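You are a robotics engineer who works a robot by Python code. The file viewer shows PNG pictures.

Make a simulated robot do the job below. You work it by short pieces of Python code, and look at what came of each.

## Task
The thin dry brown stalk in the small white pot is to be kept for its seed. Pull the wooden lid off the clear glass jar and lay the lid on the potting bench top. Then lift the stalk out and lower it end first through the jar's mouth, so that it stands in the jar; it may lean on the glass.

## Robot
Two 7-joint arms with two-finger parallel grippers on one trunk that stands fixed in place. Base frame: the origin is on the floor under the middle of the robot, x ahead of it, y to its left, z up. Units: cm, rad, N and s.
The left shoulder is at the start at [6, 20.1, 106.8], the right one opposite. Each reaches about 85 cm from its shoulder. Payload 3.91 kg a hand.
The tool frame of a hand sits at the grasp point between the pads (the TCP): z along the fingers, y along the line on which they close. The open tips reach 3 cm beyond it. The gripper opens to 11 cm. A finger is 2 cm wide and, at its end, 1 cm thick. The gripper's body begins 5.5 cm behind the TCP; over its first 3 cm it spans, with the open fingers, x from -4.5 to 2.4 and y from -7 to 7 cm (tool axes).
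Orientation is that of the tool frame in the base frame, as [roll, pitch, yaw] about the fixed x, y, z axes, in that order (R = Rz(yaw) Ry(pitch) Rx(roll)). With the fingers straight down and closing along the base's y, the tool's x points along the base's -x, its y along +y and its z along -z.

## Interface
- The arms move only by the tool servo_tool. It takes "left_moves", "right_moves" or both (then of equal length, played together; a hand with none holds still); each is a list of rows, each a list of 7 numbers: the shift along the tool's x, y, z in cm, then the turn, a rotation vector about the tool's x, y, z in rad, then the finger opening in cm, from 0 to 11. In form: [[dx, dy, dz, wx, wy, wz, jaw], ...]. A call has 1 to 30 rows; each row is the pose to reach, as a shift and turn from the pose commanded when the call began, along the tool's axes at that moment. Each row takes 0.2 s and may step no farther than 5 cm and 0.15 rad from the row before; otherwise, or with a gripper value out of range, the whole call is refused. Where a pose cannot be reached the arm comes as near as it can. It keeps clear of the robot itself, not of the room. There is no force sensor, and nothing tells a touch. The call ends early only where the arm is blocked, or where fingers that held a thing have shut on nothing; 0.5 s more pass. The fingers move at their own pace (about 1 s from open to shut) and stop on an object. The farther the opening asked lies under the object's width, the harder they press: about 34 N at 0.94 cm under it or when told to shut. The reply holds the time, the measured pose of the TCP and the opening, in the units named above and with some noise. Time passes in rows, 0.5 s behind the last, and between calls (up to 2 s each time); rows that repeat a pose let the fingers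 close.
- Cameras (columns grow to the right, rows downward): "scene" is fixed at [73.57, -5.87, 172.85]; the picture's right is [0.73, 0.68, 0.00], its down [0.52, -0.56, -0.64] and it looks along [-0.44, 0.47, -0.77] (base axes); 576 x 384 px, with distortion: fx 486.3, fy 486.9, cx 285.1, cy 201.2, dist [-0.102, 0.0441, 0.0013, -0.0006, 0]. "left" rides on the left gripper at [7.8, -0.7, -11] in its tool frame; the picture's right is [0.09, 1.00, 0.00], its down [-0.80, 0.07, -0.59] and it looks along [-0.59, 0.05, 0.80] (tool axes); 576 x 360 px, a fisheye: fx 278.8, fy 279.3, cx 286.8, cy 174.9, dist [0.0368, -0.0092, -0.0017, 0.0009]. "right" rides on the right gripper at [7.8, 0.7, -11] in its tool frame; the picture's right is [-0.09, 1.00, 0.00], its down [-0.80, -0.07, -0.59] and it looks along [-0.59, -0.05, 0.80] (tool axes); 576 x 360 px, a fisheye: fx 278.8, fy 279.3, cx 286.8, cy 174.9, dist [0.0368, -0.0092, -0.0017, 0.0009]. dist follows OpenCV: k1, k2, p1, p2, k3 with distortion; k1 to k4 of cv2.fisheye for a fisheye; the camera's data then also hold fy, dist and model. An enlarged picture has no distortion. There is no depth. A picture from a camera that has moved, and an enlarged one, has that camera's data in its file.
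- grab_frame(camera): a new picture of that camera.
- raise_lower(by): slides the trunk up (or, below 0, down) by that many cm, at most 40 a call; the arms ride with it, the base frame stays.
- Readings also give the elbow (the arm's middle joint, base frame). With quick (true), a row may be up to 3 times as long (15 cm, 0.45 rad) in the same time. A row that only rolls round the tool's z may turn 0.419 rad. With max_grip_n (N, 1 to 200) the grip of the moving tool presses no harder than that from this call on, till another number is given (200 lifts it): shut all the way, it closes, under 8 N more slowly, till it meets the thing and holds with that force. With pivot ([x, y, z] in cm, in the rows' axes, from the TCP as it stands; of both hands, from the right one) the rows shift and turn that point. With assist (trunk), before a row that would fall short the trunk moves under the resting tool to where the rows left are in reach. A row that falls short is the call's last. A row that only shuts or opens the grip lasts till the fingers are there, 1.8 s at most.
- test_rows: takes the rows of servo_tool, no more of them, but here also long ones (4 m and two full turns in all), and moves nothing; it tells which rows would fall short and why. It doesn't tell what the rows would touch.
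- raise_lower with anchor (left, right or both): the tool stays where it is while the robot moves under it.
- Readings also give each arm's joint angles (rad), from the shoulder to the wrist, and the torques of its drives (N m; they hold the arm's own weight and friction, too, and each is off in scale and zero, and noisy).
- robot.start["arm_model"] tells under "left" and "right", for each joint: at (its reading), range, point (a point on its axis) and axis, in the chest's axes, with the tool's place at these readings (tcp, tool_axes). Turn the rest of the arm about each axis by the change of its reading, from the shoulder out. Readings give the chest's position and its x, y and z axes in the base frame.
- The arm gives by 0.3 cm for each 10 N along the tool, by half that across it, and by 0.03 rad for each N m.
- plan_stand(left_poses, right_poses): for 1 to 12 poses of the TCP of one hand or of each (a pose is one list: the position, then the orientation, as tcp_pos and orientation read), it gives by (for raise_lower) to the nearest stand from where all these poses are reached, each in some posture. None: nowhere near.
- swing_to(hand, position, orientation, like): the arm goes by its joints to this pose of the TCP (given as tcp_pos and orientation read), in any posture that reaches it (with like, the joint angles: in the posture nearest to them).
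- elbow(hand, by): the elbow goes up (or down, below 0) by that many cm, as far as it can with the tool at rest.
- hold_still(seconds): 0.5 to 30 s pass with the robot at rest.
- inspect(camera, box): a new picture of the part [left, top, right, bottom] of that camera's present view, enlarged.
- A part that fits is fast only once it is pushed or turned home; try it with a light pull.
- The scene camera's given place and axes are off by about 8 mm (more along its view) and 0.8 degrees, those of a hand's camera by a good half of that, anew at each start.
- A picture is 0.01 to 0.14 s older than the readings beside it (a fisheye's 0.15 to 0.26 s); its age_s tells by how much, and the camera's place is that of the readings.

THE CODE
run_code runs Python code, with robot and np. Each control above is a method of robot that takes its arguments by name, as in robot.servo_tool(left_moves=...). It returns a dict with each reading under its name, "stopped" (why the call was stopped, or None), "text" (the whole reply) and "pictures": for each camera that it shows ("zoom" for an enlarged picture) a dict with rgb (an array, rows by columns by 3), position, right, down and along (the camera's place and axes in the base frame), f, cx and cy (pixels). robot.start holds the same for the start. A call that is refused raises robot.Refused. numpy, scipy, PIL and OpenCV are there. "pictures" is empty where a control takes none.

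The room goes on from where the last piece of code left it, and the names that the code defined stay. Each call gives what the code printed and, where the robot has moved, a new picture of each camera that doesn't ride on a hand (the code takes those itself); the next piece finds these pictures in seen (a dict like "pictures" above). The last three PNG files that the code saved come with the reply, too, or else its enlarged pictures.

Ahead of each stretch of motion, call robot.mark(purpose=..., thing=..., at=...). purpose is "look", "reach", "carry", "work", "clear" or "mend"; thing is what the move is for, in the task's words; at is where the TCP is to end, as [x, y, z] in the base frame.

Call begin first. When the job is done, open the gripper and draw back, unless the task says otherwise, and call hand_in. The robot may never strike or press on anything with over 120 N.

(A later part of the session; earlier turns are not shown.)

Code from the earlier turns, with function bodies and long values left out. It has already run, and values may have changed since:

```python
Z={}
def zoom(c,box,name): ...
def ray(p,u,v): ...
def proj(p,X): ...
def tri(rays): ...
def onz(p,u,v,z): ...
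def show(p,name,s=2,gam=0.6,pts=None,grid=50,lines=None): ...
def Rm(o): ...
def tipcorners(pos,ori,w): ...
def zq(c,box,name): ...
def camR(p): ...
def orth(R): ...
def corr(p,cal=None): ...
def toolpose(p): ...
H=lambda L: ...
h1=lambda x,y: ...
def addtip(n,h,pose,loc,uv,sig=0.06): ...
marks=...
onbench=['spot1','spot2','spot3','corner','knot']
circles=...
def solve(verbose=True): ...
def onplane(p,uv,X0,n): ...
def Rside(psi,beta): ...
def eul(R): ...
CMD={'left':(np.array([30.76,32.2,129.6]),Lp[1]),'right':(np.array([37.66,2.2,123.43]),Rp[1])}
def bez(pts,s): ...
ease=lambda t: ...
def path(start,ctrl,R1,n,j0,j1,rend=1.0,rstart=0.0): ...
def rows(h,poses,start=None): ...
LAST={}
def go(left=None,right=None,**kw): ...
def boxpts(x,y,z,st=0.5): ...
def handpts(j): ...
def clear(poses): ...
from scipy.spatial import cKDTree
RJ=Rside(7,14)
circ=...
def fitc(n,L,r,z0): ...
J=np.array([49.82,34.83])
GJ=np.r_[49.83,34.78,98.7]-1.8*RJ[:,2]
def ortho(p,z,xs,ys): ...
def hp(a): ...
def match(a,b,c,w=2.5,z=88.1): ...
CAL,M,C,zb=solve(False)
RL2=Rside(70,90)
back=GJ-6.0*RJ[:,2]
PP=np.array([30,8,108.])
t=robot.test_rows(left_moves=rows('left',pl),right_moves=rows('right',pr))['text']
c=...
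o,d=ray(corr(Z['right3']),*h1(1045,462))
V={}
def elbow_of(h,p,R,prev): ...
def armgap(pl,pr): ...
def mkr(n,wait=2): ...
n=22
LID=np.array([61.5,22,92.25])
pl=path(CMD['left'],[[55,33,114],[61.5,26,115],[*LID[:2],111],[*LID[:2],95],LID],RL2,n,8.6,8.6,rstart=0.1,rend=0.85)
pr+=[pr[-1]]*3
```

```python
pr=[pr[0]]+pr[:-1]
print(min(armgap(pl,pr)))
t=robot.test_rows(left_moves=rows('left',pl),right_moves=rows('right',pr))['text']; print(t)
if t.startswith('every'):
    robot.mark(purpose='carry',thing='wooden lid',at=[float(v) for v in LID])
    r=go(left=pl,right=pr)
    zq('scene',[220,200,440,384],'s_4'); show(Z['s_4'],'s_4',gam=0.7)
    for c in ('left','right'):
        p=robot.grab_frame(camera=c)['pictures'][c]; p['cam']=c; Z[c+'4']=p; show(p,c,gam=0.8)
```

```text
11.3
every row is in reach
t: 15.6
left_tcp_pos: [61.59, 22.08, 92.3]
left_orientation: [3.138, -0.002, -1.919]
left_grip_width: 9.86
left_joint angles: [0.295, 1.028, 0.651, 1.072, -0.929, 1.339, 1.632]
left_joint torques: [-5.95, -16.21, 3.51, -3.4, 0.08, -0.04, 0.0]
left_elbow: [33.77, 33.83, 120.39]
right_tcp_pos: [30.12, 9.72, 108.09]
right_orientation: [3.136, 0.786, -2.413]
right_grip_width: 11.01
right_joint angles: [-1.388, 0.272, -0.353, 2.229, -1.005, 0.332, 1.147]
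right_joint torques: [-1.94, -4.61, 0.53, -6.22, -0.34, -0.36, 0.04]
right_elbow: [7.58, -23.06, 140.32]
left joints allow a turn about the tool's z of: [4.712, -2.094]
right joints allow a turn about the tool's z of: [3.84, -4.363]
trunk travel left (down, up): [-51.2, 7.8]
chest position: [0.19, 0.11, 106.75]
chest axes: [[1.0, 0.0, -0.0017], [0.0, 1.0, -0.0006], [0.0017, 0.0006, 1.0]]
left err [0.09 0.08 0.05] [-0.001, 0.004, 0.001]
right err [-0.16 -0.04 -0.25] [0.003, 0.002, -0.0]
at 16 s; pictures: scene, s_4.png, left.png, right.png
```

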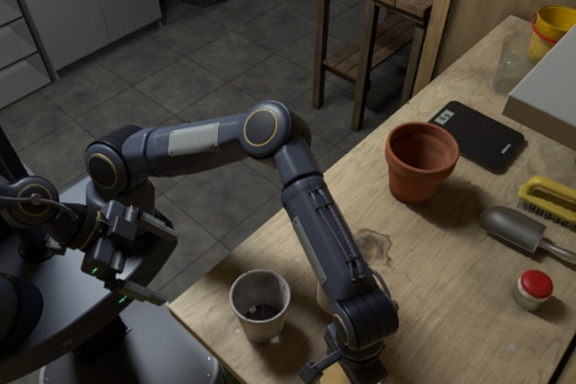

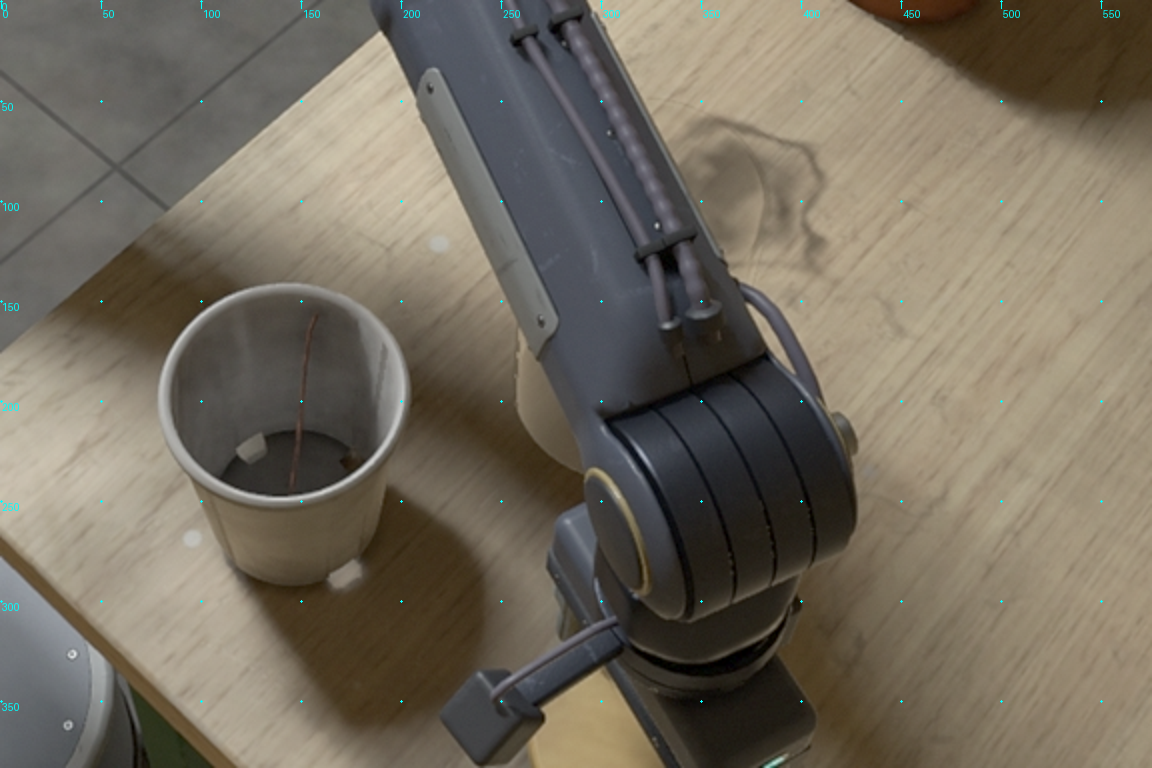

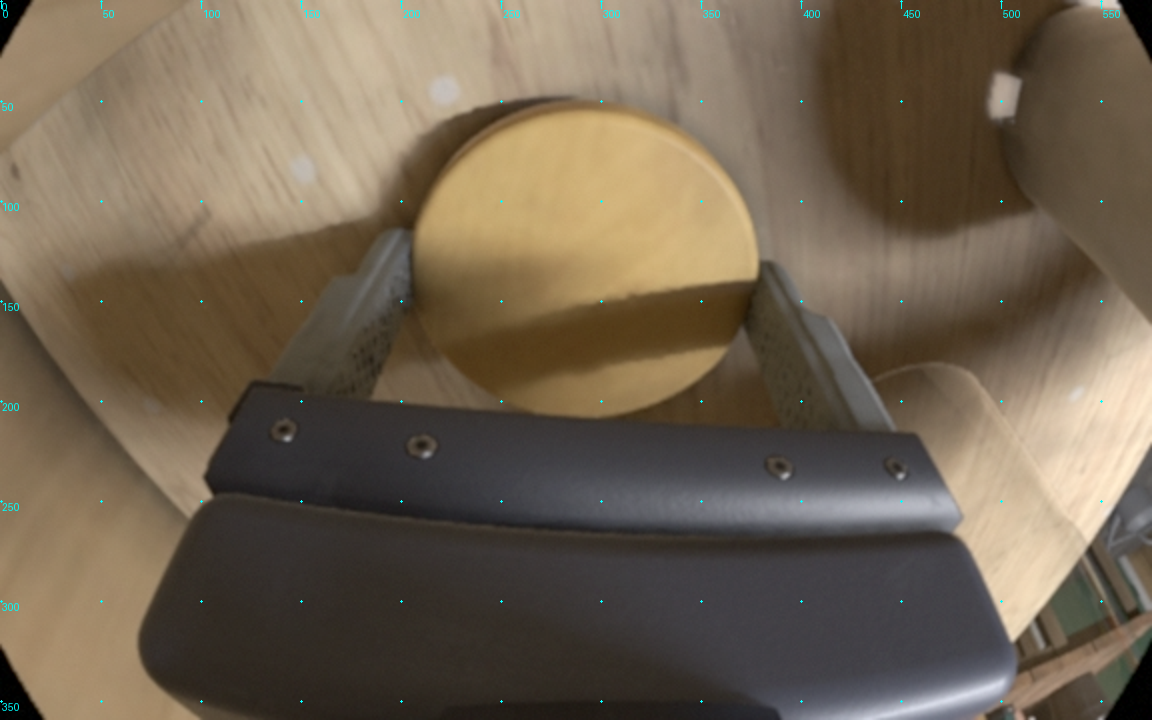

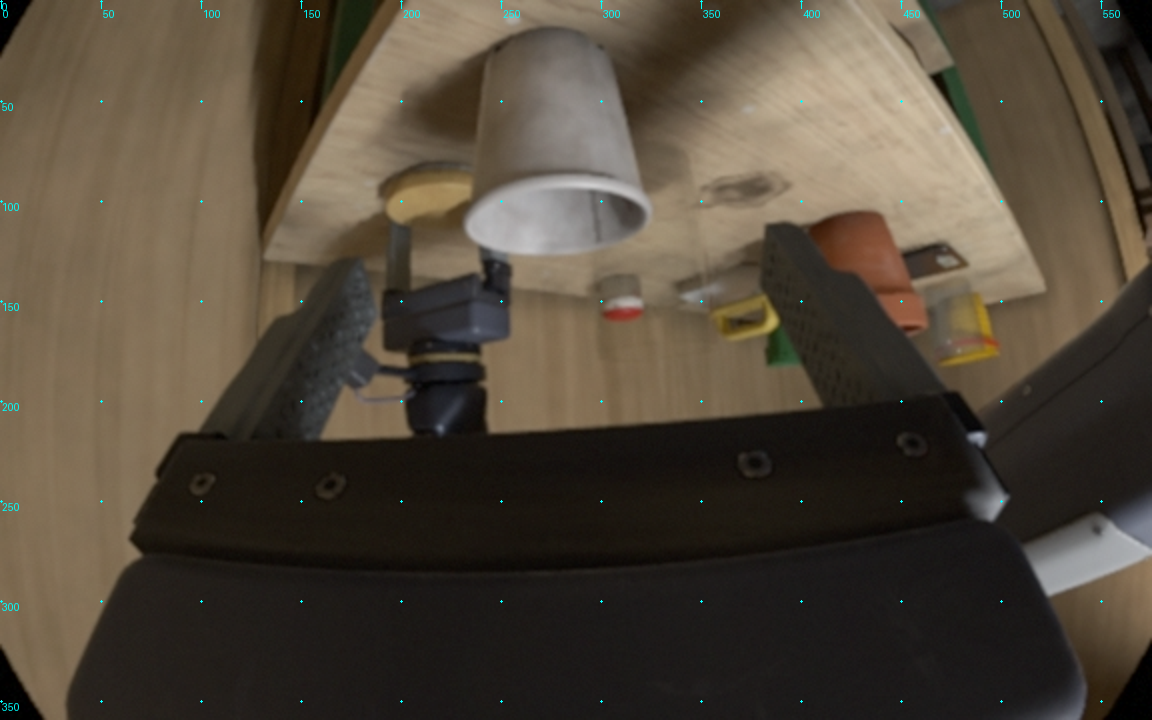

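```python
zq('right',[180,70,260,130],'r_lid4'); show(Z['r_lid4'],'a',gam=0.7)
zq('right',[225,0,375,190],'r_pot4'); q=corr(Z['r_pot4'])
show(Z['r_pot4'],'b',gam=0.7,lines=[proj(q,circ(C[k])) for k in ('lidbot','rim','potbase','jarbase')],pts=proj(q,[M['top'],M['spot1'],M['spot2']]))
zq('scene',[222,262,302,346],'s_pot4'); show(Z['s_pot4'],'c',gam=0.7)
print(tri([ray(corr(Z['left1']),*h1(261,198)),ray(corr(Z['left2']),*h1(236,220)),ray(corr(Z['left4']),*h1(444,90))]))
print(tri([ray(corr(Z['left1']),*h1(262,260)),ray(corr(Z['left2']),*h1(239,285)),ray(corr(Z['left4']),*h1(302,169))]))
print(tri([ray(corr(Z['left0']),301,74.7),ray(corr(Z['left4']),*h1(1076,395))]))
```

```text
(array([64.02, 16.04, 87.99]), [0.14, 0.05, 0.12])
(array([69.23, 16.82, 87.96]), [0.07, 0.05, 0.06])
(array([38.59, 35.04, 87.73]), [0.17, 0.17])
at 16 s; pictures: a.png, b.png, c.png
```

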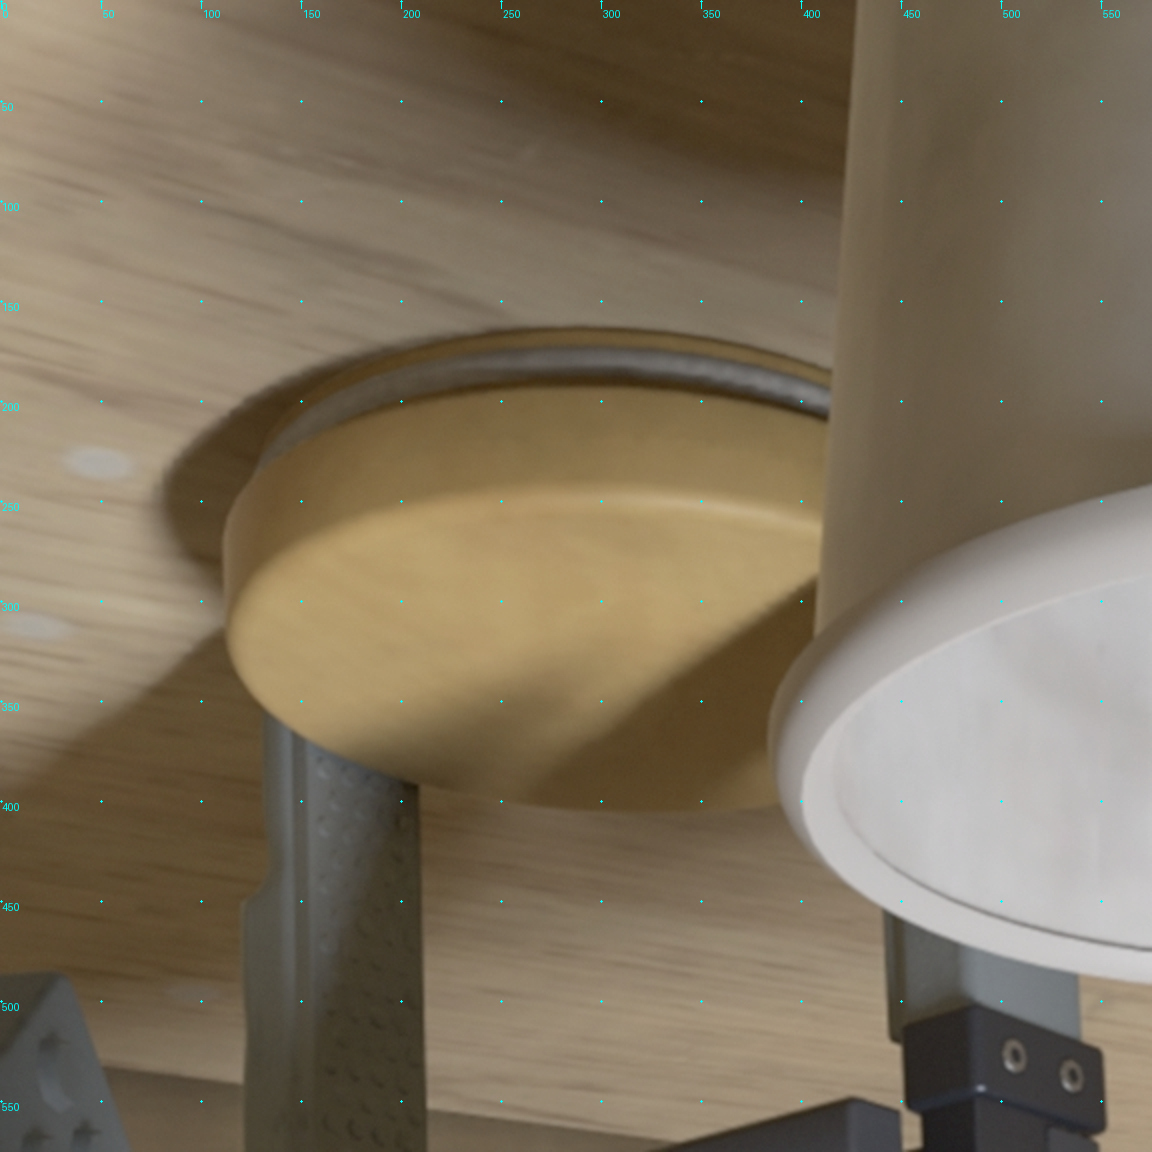

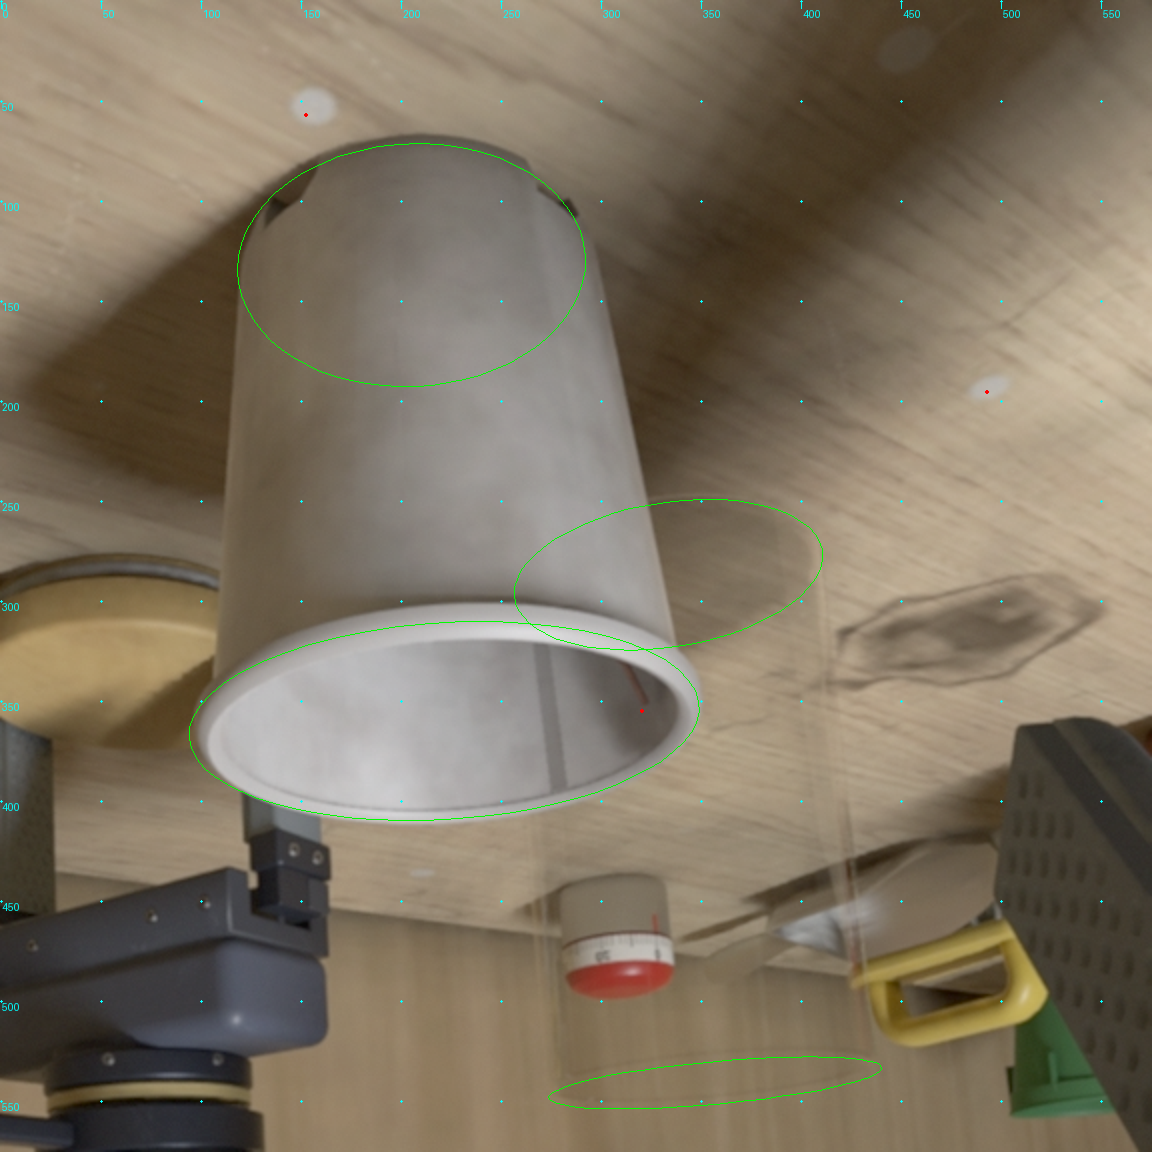

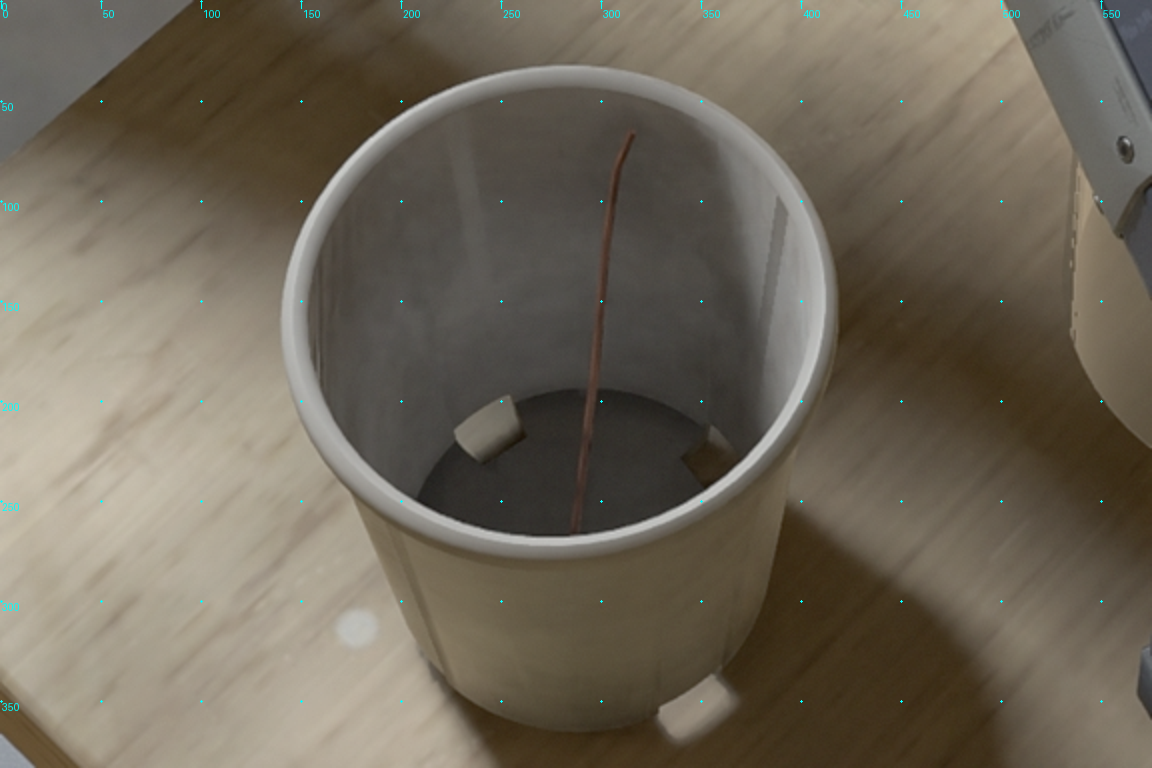

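```python
marks['spot1'].append(('r_pot4',h1(314,105))); marks['spot2']+= [('r_pot4',h1(990,387)),('left4',h1(1076,395))]
marks['top']+=[('r_pot4',h1(647,704)),('s_pot4',h1(632,133))]
marks['spot4']=[('left1',h1(261,198)),('left2',h1(236,220)),('left4',h1(444,90)),('r_lid4',h1(98,464))]
marks['spot5']=[('left1',h1(262,260)),('left2',h1(239,285)),('left4',h1(302,169)),('r_lid4',h1(37,627))]
onbench+=['spot4','spot5']
circles['potbase'].append(('r_pot4',H([(420,133),(340,153),(500,149)])))
circles['rim'].append(('r_pot4',H([(194,735),(700,700)])))
CAL,M,C,zb=solve(False)
# stalk curve: left picture points against the right picture's curve
Lc=H([(558,552),(600,560),(650,568),(700,572),(750,572),(800,569),(832,574),(860,600)])
Rc=np.array(H([(302,637),(400,622),(500,602),(600,577),(700,553),(775,541),(831,550)]))
Sc=np.array(H([(575,533),(587,440),(596,350),(605,260),(617,170),(632,133)]))
def dcurve(uv,Cv):
    D=np.vstack([np.linspace(a,b,60) for a,b in zip(Cv,Cv[1:])]); return np.linalg.norm(uv[:,None]-D[None],axis=2).min(1)
ST=[]
for uv in Lc:
    o,d=ray(corr(Z['l_pot']),*uv); zs=np.arange(88,100,0.02); X=o+d*((zs-o[2])/d[2])[:,None]
    a=dcurve(proj(corr(Z['r_pot']),X),Rc); b=dcurve(proj(corr(Z['s_pot4']),X),Sc)
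    i=(a**2+b**2).argmin(); ST.append(X[i]); print(X[i],a[i].round(1),b[i].round(1),X[a.argmin()],X[b.argmin()])
print(onz(corr(Z['l_pot']),*Lc[0],88.5))
for uv in H([(308,320),(812,310),(570,87),(560,535)]):
    X=onz(corr(Z['s_pot4']),*uv,C['rim'][2]+0.1); print('inner r',np.hypot(*(X[:2]-C['rim'][:2])))
```

```text
scene [-0.23  0.82  0.1 ] [-0.2  -0.06  0.57]
left [-0.18  0.1  -0.26] [-0.57 -0.33 -0.2 ]
right [0.19 0.17 0.99] [0.01 0.29 0.04]
spot1 [40.49 15.87 88.03]
spot2 [38.28 35.05 88.03]
spot3 [27.19 50.76 88.03]
corner [26.83 10.31 88.02]
knot [49.48 43.54 88.02]
top [40.96 23.98 98.06]
kink [40.96 23.49 97.34]
stain [47.   47.28 88.03]
spot4 [63.91 16.1  88.02]
spot5 [69.08 16.89 88.02]
lidtop [ 49.85  34.94 105.76   4.89]
lidbot [ 49.85  34.85 104.6    4.98]
rim [42.86 20.05 98.78  5.22]
potbase [42.91 20.05 88.16  3.77]
jarbase [49.84 34.96 88.14  4.88]
bench 88.02408272050324
[43.16 18.11 92.12] 7.3 29.5 [43.27 18.04 91.86] [43.16 18.11 92.14]
[43.39 18.69 91.76] 3.5 14.5 [43.76 18.46 90.88] [43.38 18.69 91.78]
[43.47 19.49 91.72] 0.4 0.3 [43.54 19.44 91.54] [43.44 19.5  91.78]
[42.74 20.69 93.44] 0.7 0.3 [43.   20.55 92.82] [42.73 20.69 93.46]
[41.99 21.81 95.04] 0.2 0.1 [41.84 21.89 95.4 ] [41.99 21.81 95.04]
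[41.36 22.81 96.28] 0.3 0.1 [41.65 22.68 95.58] [41.36 22.81 96.28]
[40.98 23.46 97.26] 0.4 0.2 [41.06 23.43 97.08] [40.98 23.46 97.26]
[41.01 24.   98.04] 1.0 1.8 [41.01 24.   98.04] [41.01 24.   98.04]
[44.68 17.13 88.5 ]
inner r 4.703577032945629
inner r 4.7435684660949935
inner r 4.677311114370189
inner r 4.727555469490815
at 16 s; pictures: none, as the robot has not moved
```

```python
OBJ={'jar':(49.85,34.8,5.0,104.6),'pot':(42.87,20.05,5.25,99.0),'lid':(61.5,22,4.95,90.5)}
PC=np.array([42.87,20.05]); RS=Rside(122,90); u=-RS[:2,0]; w=RS[:2,1]
print('lateral of stalk',[(round(float((X[:2]-PC)@u),2),round(float((X[:2]-PC)@w),2),round(float(X[2]),2)) for X in ST[2:]])
HOV=np.r_[PC+2.5*u-0.15*w,103.5]
p0,R0=CMD['left']
pp=path(CMD['left'],[p0+[0,0,7],p0+[0,0,15],HOV+[4,0,5],HOV],RS,17,11,11,rstart=0.2,rend=0.9)
pl=[(p0,R0,11)]+[(p,R,float(np.interp(i,[4,13],[11,1.4]))) for i,(p,R,j) in enumerate(pp)]
print(clear(pl))
print([round(float(cKDTree(a[0]+handpts(a[2])@a[1].T).query(CMD['right'][0]+handpts(11)@CMD['right'][1].T)[0].min()),1) for a in pl])
t=robot.test_rows(left_moves=rows('left',pl+[(HOV-[0,0,4.9],RS,1.4),(HOV+[0,0,13],RS,0),(np.array([49,36,116.]),Rside(122,78),0),(np.array([49,36,100.]),Rside(122,78),0)]))['text']; print(t)
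if t.startswith('every'):
    robot.mark(purpose='reach',thing='thin dry brown stalk',at=[float(v) for v in HOV])
    r=go(left=pl)
    zq('scene',[212,242,312,346],'s_5'); show(Z['s_5'],'a',gam=0.7)
    zq('left',[205,10,375,180],'l_5'); q=corr(Z['l_5']); tp=toolpose(Z['l_5']); print(tp[0])
    show(Z['l_5'],'b',gam=0.7,pts=proj(q,ST[2:]),lines=[proj(q,circ(C['rim']))]+[proj(q,c) for c in tipcorners(tp[0],eul(tp[1]),r['left_grip_width'])])
    zq('right',[240,70,360,190],'r_5'); q=corr(Z['r_5'])
    show(Z['r_5'],'c',gam=0.7,pts=proj(q,ST[2:]),lines=[proj(q,c) for c in tipcorners(tp[0],eul(tp[1]),r['left_grip_width'])])
```

```text
lateral of stalk [(-0.79, -0.21, 91.72), (0.61, -0.22, 93.44), (1.96, -0.19, 95.04), (3.15, -0.18, 96.28), (3.9, -0.21, 97.26), (4.33, -0.51, 98.04)]
{'jar': [5.3, 5.3, 5.3, 5.2, 5.1, 5.3, 5.9, 6.3, 6.8, 7.1, 7.2, 6.3, 5.7, 5.8, 6.5, 6.4, 6.1, 5.9], 'pot': [6.6, 6.7, 6.8, 6.8, 6.6, 6.1, 5.8, 5.4, 4.7, 4.1, 3.9, 4.1, 4.1, 3.8, 3.2, 2.5, 1.9, 1.5], 'lid': [0.5, 0.5, 0.7, 1.8, 3.4, 5.2, 7.0, 8.7, 10.2, 11.4, 12.2, 12.9, 13.9, 14.8, 15.7, 16.1, 16.3, 16.3], 'minz': np.float64(89.2)}
[19.6, 19.5, 19.5, 19.5, 19.5, 19.4, 19.4, 19.3, 18.9, 18.1, 16.7, 15.2, 13.7, 12.4, 11.5, 10.4, 9.6, 9.2]
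every row is in reach
t: 20.2
left_tcp_pos: [41.77, 22.26, 103.65]
left_orientation: [-3.141, -0.003, -1.011]
left_grip_width: 1.41
left_joint angles: [0.431, 0.318, 0.66, 1.831, -0.578, 1.197, 2.594]
left_joint torques: [-3.01, -9.96, 2.57, -5.27, 0.1, 0.0, -0.06]
left_elbow: [15.54, 35.03, 135.56]
right_tcp_pos: [30.16, 9.72, 108.11]
right_orientation: [3.135, 0.786, -2.415]
right_grip_width: 11.01
right_joint angles: [-1.384, 0.274, -0.354, 2.229, -1.005, 0.326, 1.145]
right_joint torques: [-1.5, -5.03, 0.41, -6.44, -0.27, -0.36, 0.06]
right_elbow: [7.73, -22.98, 140.49]
left joints allow a turn about the tool's z of: [6.109, -0.524]
trunk travel left (down, up): [-51.2, 7.8]
chest position: [0.02, 0.08, 106.81]
chest axes: [[1.0, 0.0, -0.0011], [0.0, 1.0, -0.0007], [0.0011, 0.0007, 1.0]]
left err [0.1  0.01 0.15] [-0.002, -0.002, 0.001]
[ 41.74  22.29 103.58]
at 20 s; pictures: scene, a.png, b.png, c.png
```

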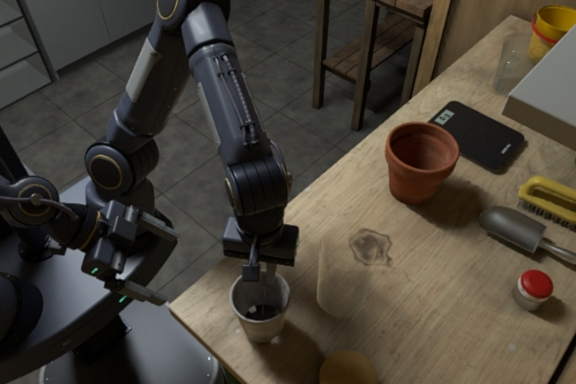

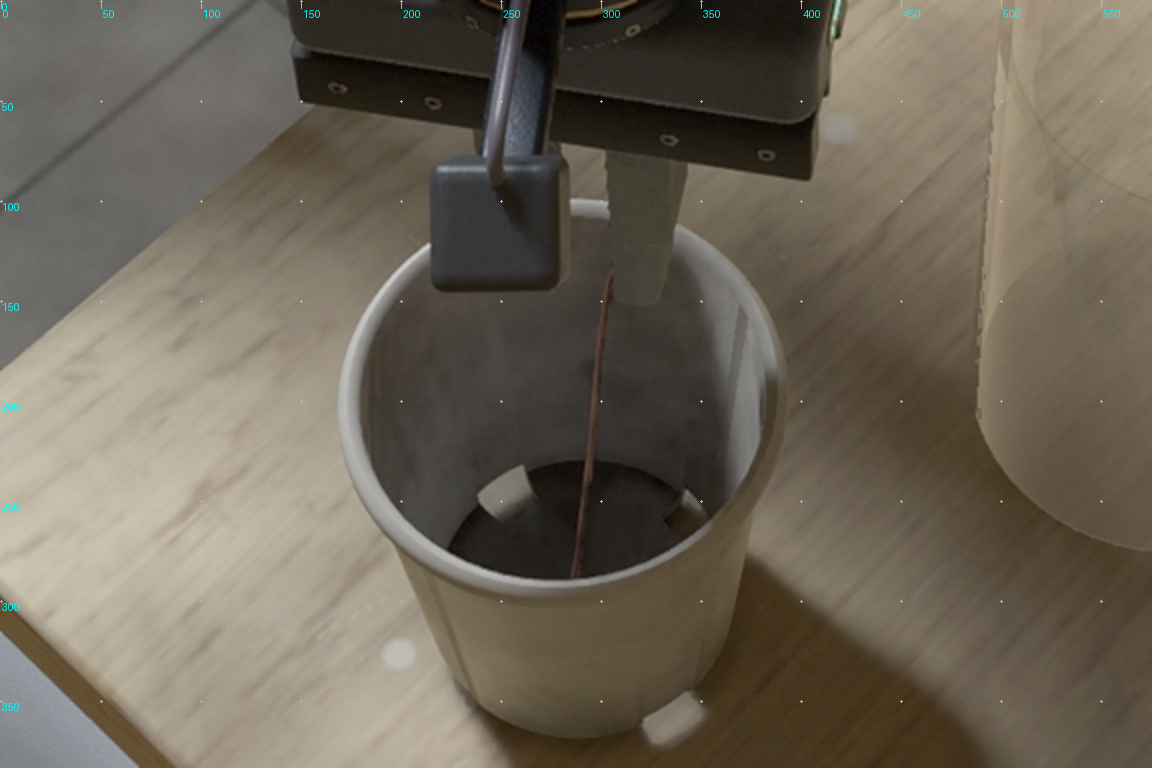

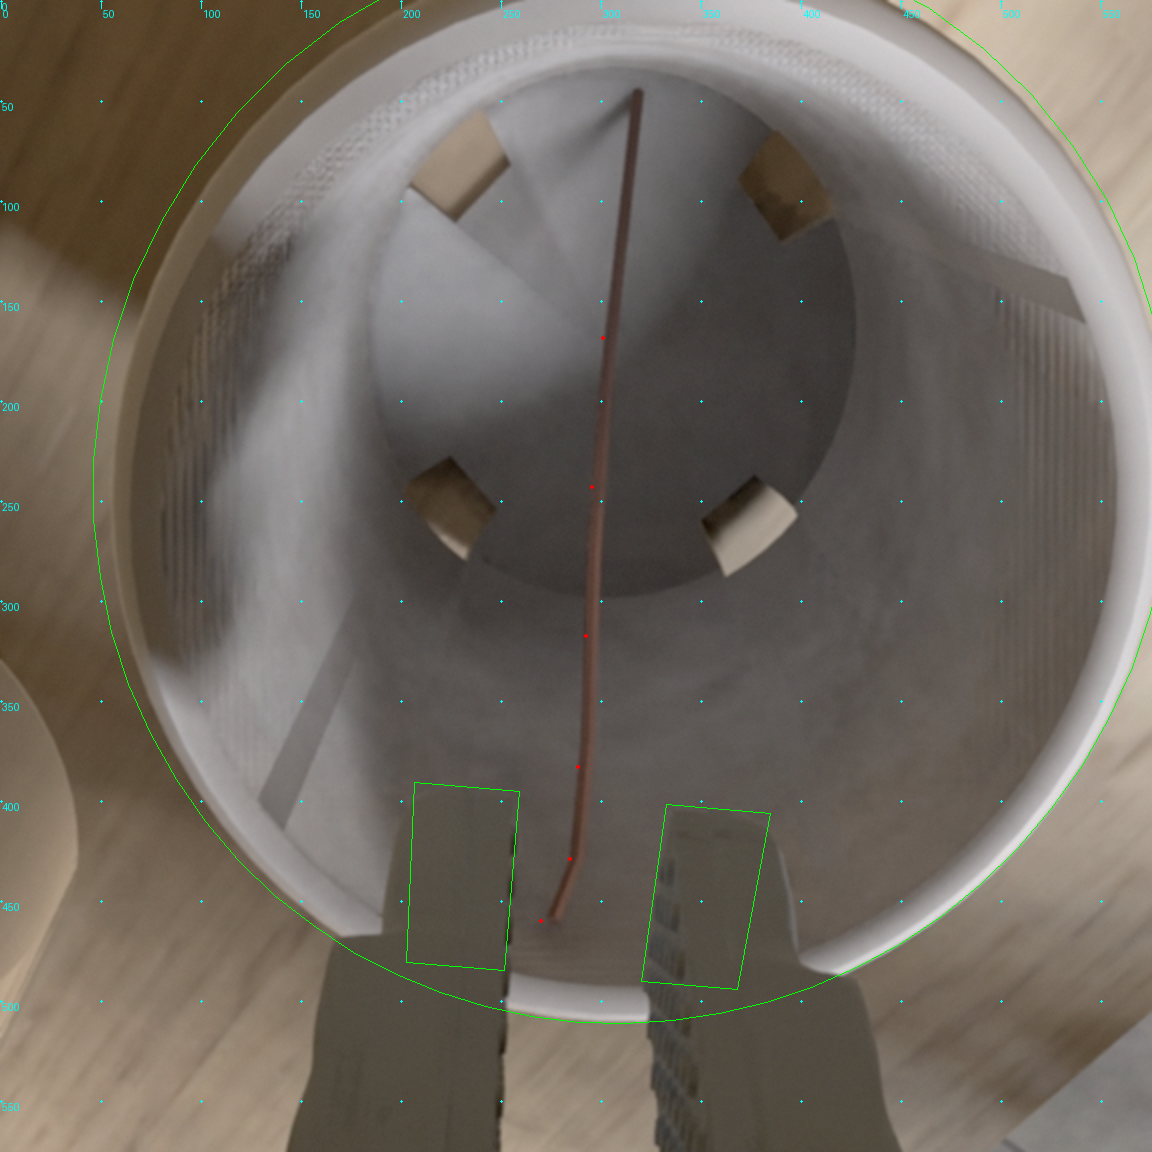

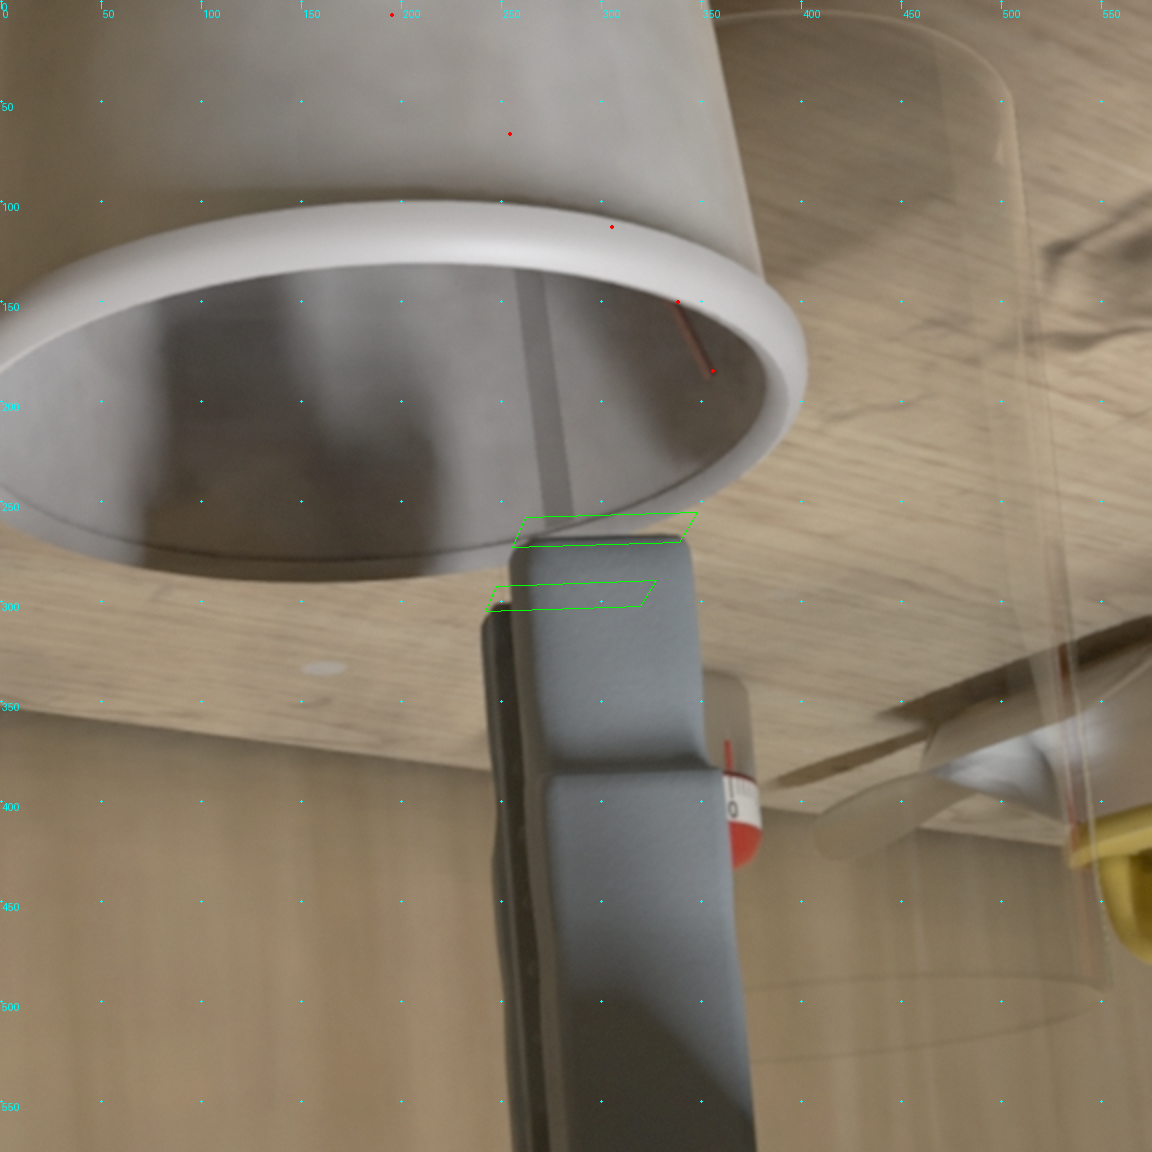

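```python
print('foot',tri([ray(corr(Z['l_5']),*h1(638,93)),ray(corr(Z['l_pot']),*h1(560,552))]))
GS=CMD['left'][0]+np.r_[0.17*w,-5.1]
robot.mark(purpose='reach',thing='thin dry brown stalk',at=[float(v) for v in GS])
r=go(left=path(CMD['left'],[GS+[0,0,3],GS],RS,7,1.4,1.4))
zq('left',[205,30,375,200],'l_6'); q=corr(Z['l_6']); tp=toolpose(Z['l_6']); print(tp[0])
show(Z['l_6'],'b',gam=0.7,pts=proj(q,ST[2:]),lines=[proj(q,circ(C['rim']))]+[proj(q,c) for c in tipcorners(tp[0],eul(tp[1]),r['left_grip_width'])])
zq('right',[240,70,360,190],'r_6'); q=corr(Z['r_6'])
show(Z['r_6'],'c',gam=0.7,pts=proj(q,ST[2:]),lines=[proj(q,c) for c in tipcorners(tp[0],eul(tp[1]),r['left_grip_width'])])
```

```text
foot (array([44.56, 17.23, 88.77]), [0.01, 0.01])
t: 22.0
left_tcp_pos: [41.7, 22.16, 98.48]
left_orientation: [3.14, -0.001, -1.013]
left_grip_width: 1.41
left_joint angles: [0.445, 0.405, 0.632, 1.909, -0.674, 1.068, 2.667]
left_joint torques: [-3.37, -11.14, 2.73, -4.36, 0.01, -0.13, -0.04]
left_elbow: [18.3, 36.25, 133.81]
right_tcp_pos: [30.17, 9.72, 108.12]
right_orientation: [3.135, 0.786, -2.415]
right_grip_width: 11.01
right_joint angles: [-1.382, 0.272, -0.353, 2.227, -1.002, 0.328, 1.141]
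right_joint torques: [-1.21, -4.31, 0.65, -6.41, -0.21, -0.36, 0.05]
right_elbow: [7.64, -22.68, 140.48]
left joints allow a turn about the tool's z of: [6.109, -0.349]
trunk travel left (down, up): [-51.2, 7.8]
chest position: [0.03, 0.08, 106.77]
chest axes: [[1.0, 0.0, -0.0013], [0.0, 1.0, -0.0007], [0.0013, 0.0007, 1.0]]
left err [0.17 0.   0.08] [-0.002, 0.001, -0.001]
[41.63 22.17 98.44]
at 22 s; pictures: scene, b.png, c.png
```

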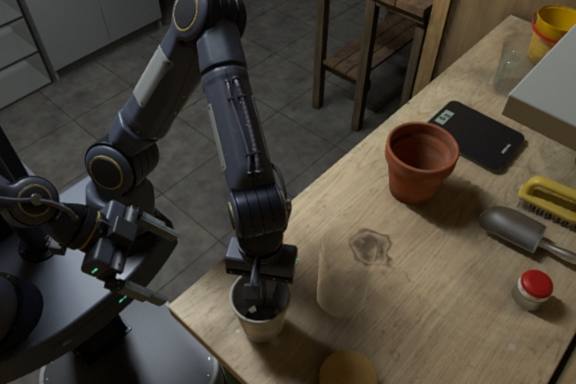

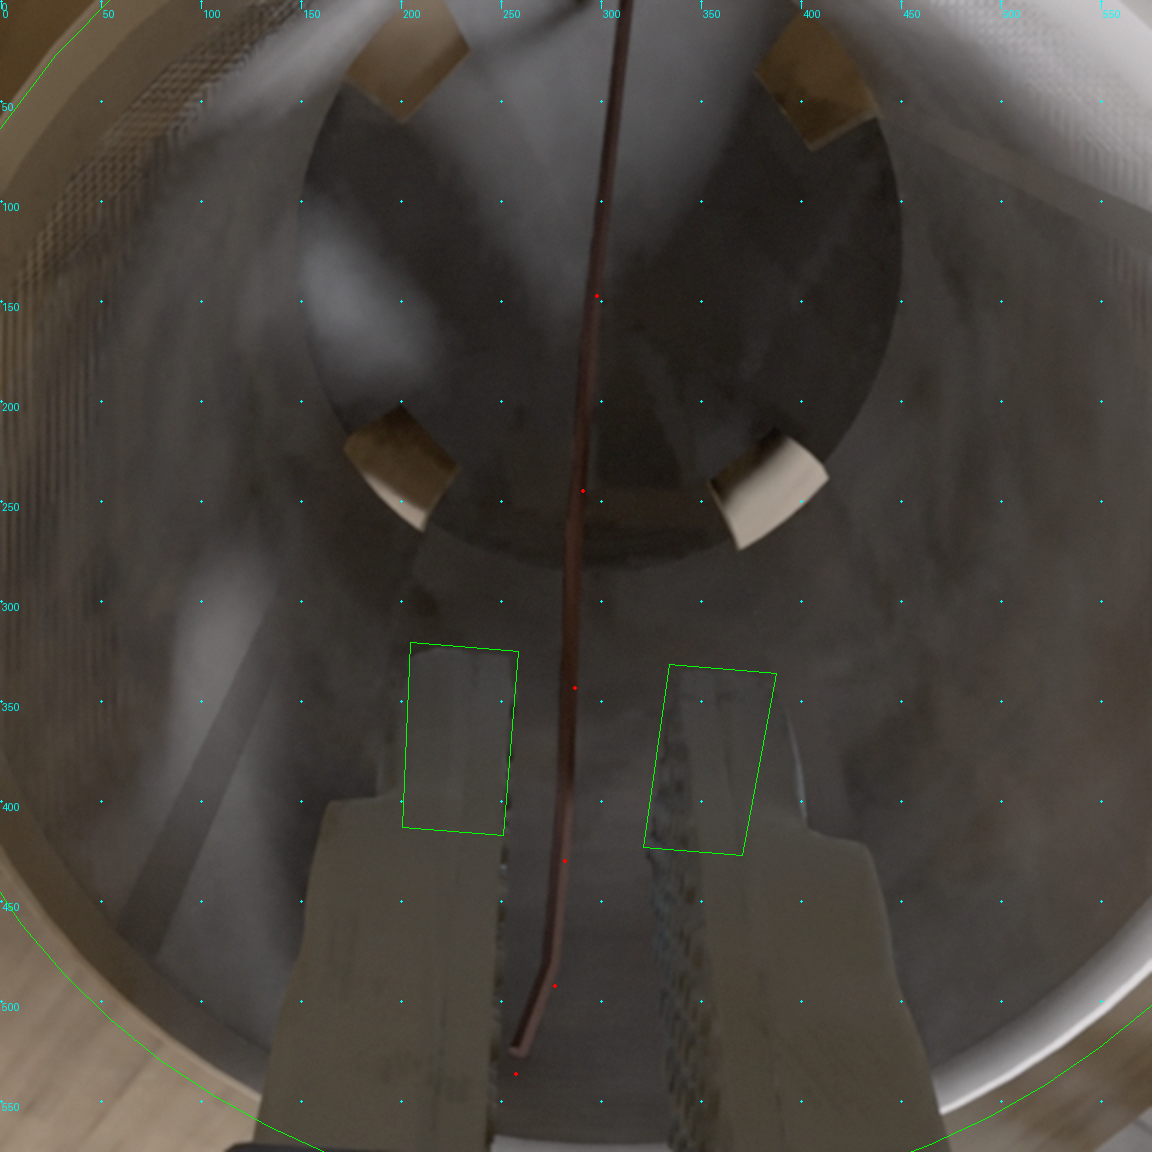

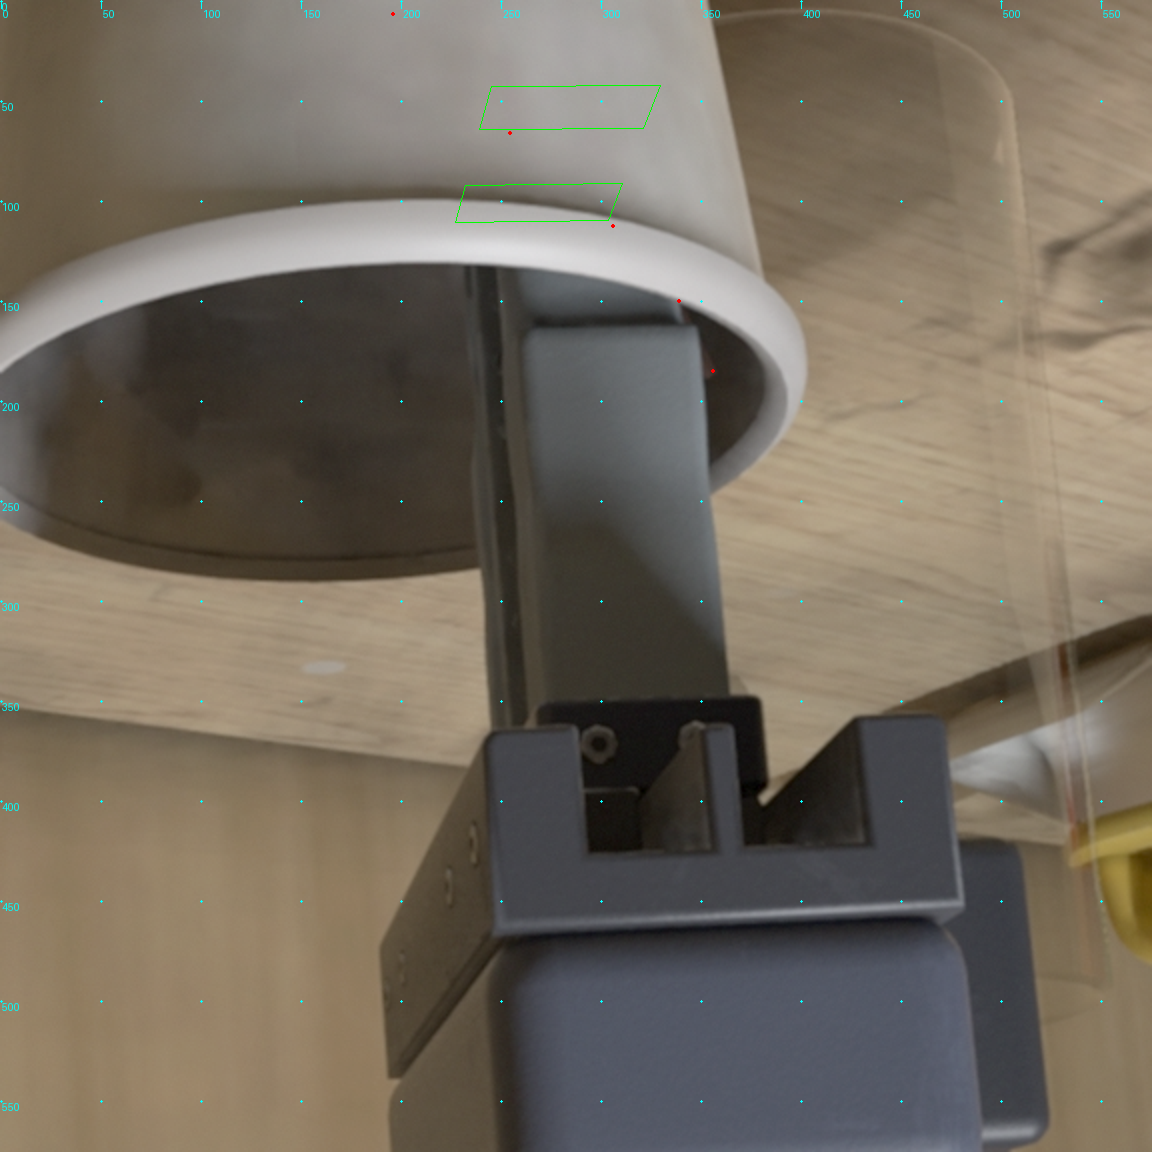

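```python
UP=GS+np.array([0,0,13.5])
robot.mark(purpose='carry',thing='thin dry brown stalk',at=[float(v) for v in UP])
r=go(left=[(GS,RS,0)]+path(CMD['left'],[GS+[0,0,3],UP],RS,10,0,0),max_grip_n=10)
zq('left',[190,0,390,200],'l_7'); q=corr(Z['l_7']); tp7=toolpose(Z['l_7']); print(tp7[0])
STL=(np.array([[44.56,17.23,88.77]]+ST[2:])-tp[0])@tp[1]
W7=tp7[0]+STL@tp7[1].T
show(Z['l_7'],'b',gam=0.7,pts=proj(q,W7))
zq('right',[220,70,380,220],'r_7'); q=corr(Z['r_7'])
show(Z['r_7'],'c',gam=0.7,pts=proj(q,W7),lines=[proj(q,c) for c in tipcorners(tp7[0],eul(tp7[1]),r['left_grip_width'])])
```

```text
t: 25.9
left_tcp_pos: [41.51, 22.13, 111.82]
left_orientation: [-3.14, 0.0, -1.014]
left_grip_width: 0.29
left_joint angles: [0.422, 0.23, 0.737, 1.663, -0.494, 1.436, 2.538]
left_joint torques: [-3.66, -8.74, 2.36, -5.53, 0.02, -0.12, 0.06]
left_elbow: [13.01, 34.39, 136.55]
right_tcp_pos: [30.17, 9.73, 108.11]
right_orientation: [3.135, 0.786, -2.415]
right_grip_width: 11.01
right_joint angles: [-1.384, 0.274, -0.353, 2.227, -1.004, 0.326, 1.143]
right_joint torques: [-1.67, -4.36, 0.32, -5.97, -0.21, -0.35, 0.08]
right_elbow: [7.64, -22.68, 140.48]
left joints allow a turn about the tool's z of: [5.934, -0.524]
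trunk travel left (down, up): [-51.2, 7.8]
chest position: [0.02, 0.09, 106.8]
chest axes: [[1.0, 0.0, -0.0011], [0.0, 1.0, -0.0007], [0.0011, 0.0007, 1.0]]
left err [-0.02 -0.03 -0.08] [0.001, -0.001, -0.002]
[ 41.58  22.17 111.71]
at 26 s; pictures: scene, b.png, c.png
```

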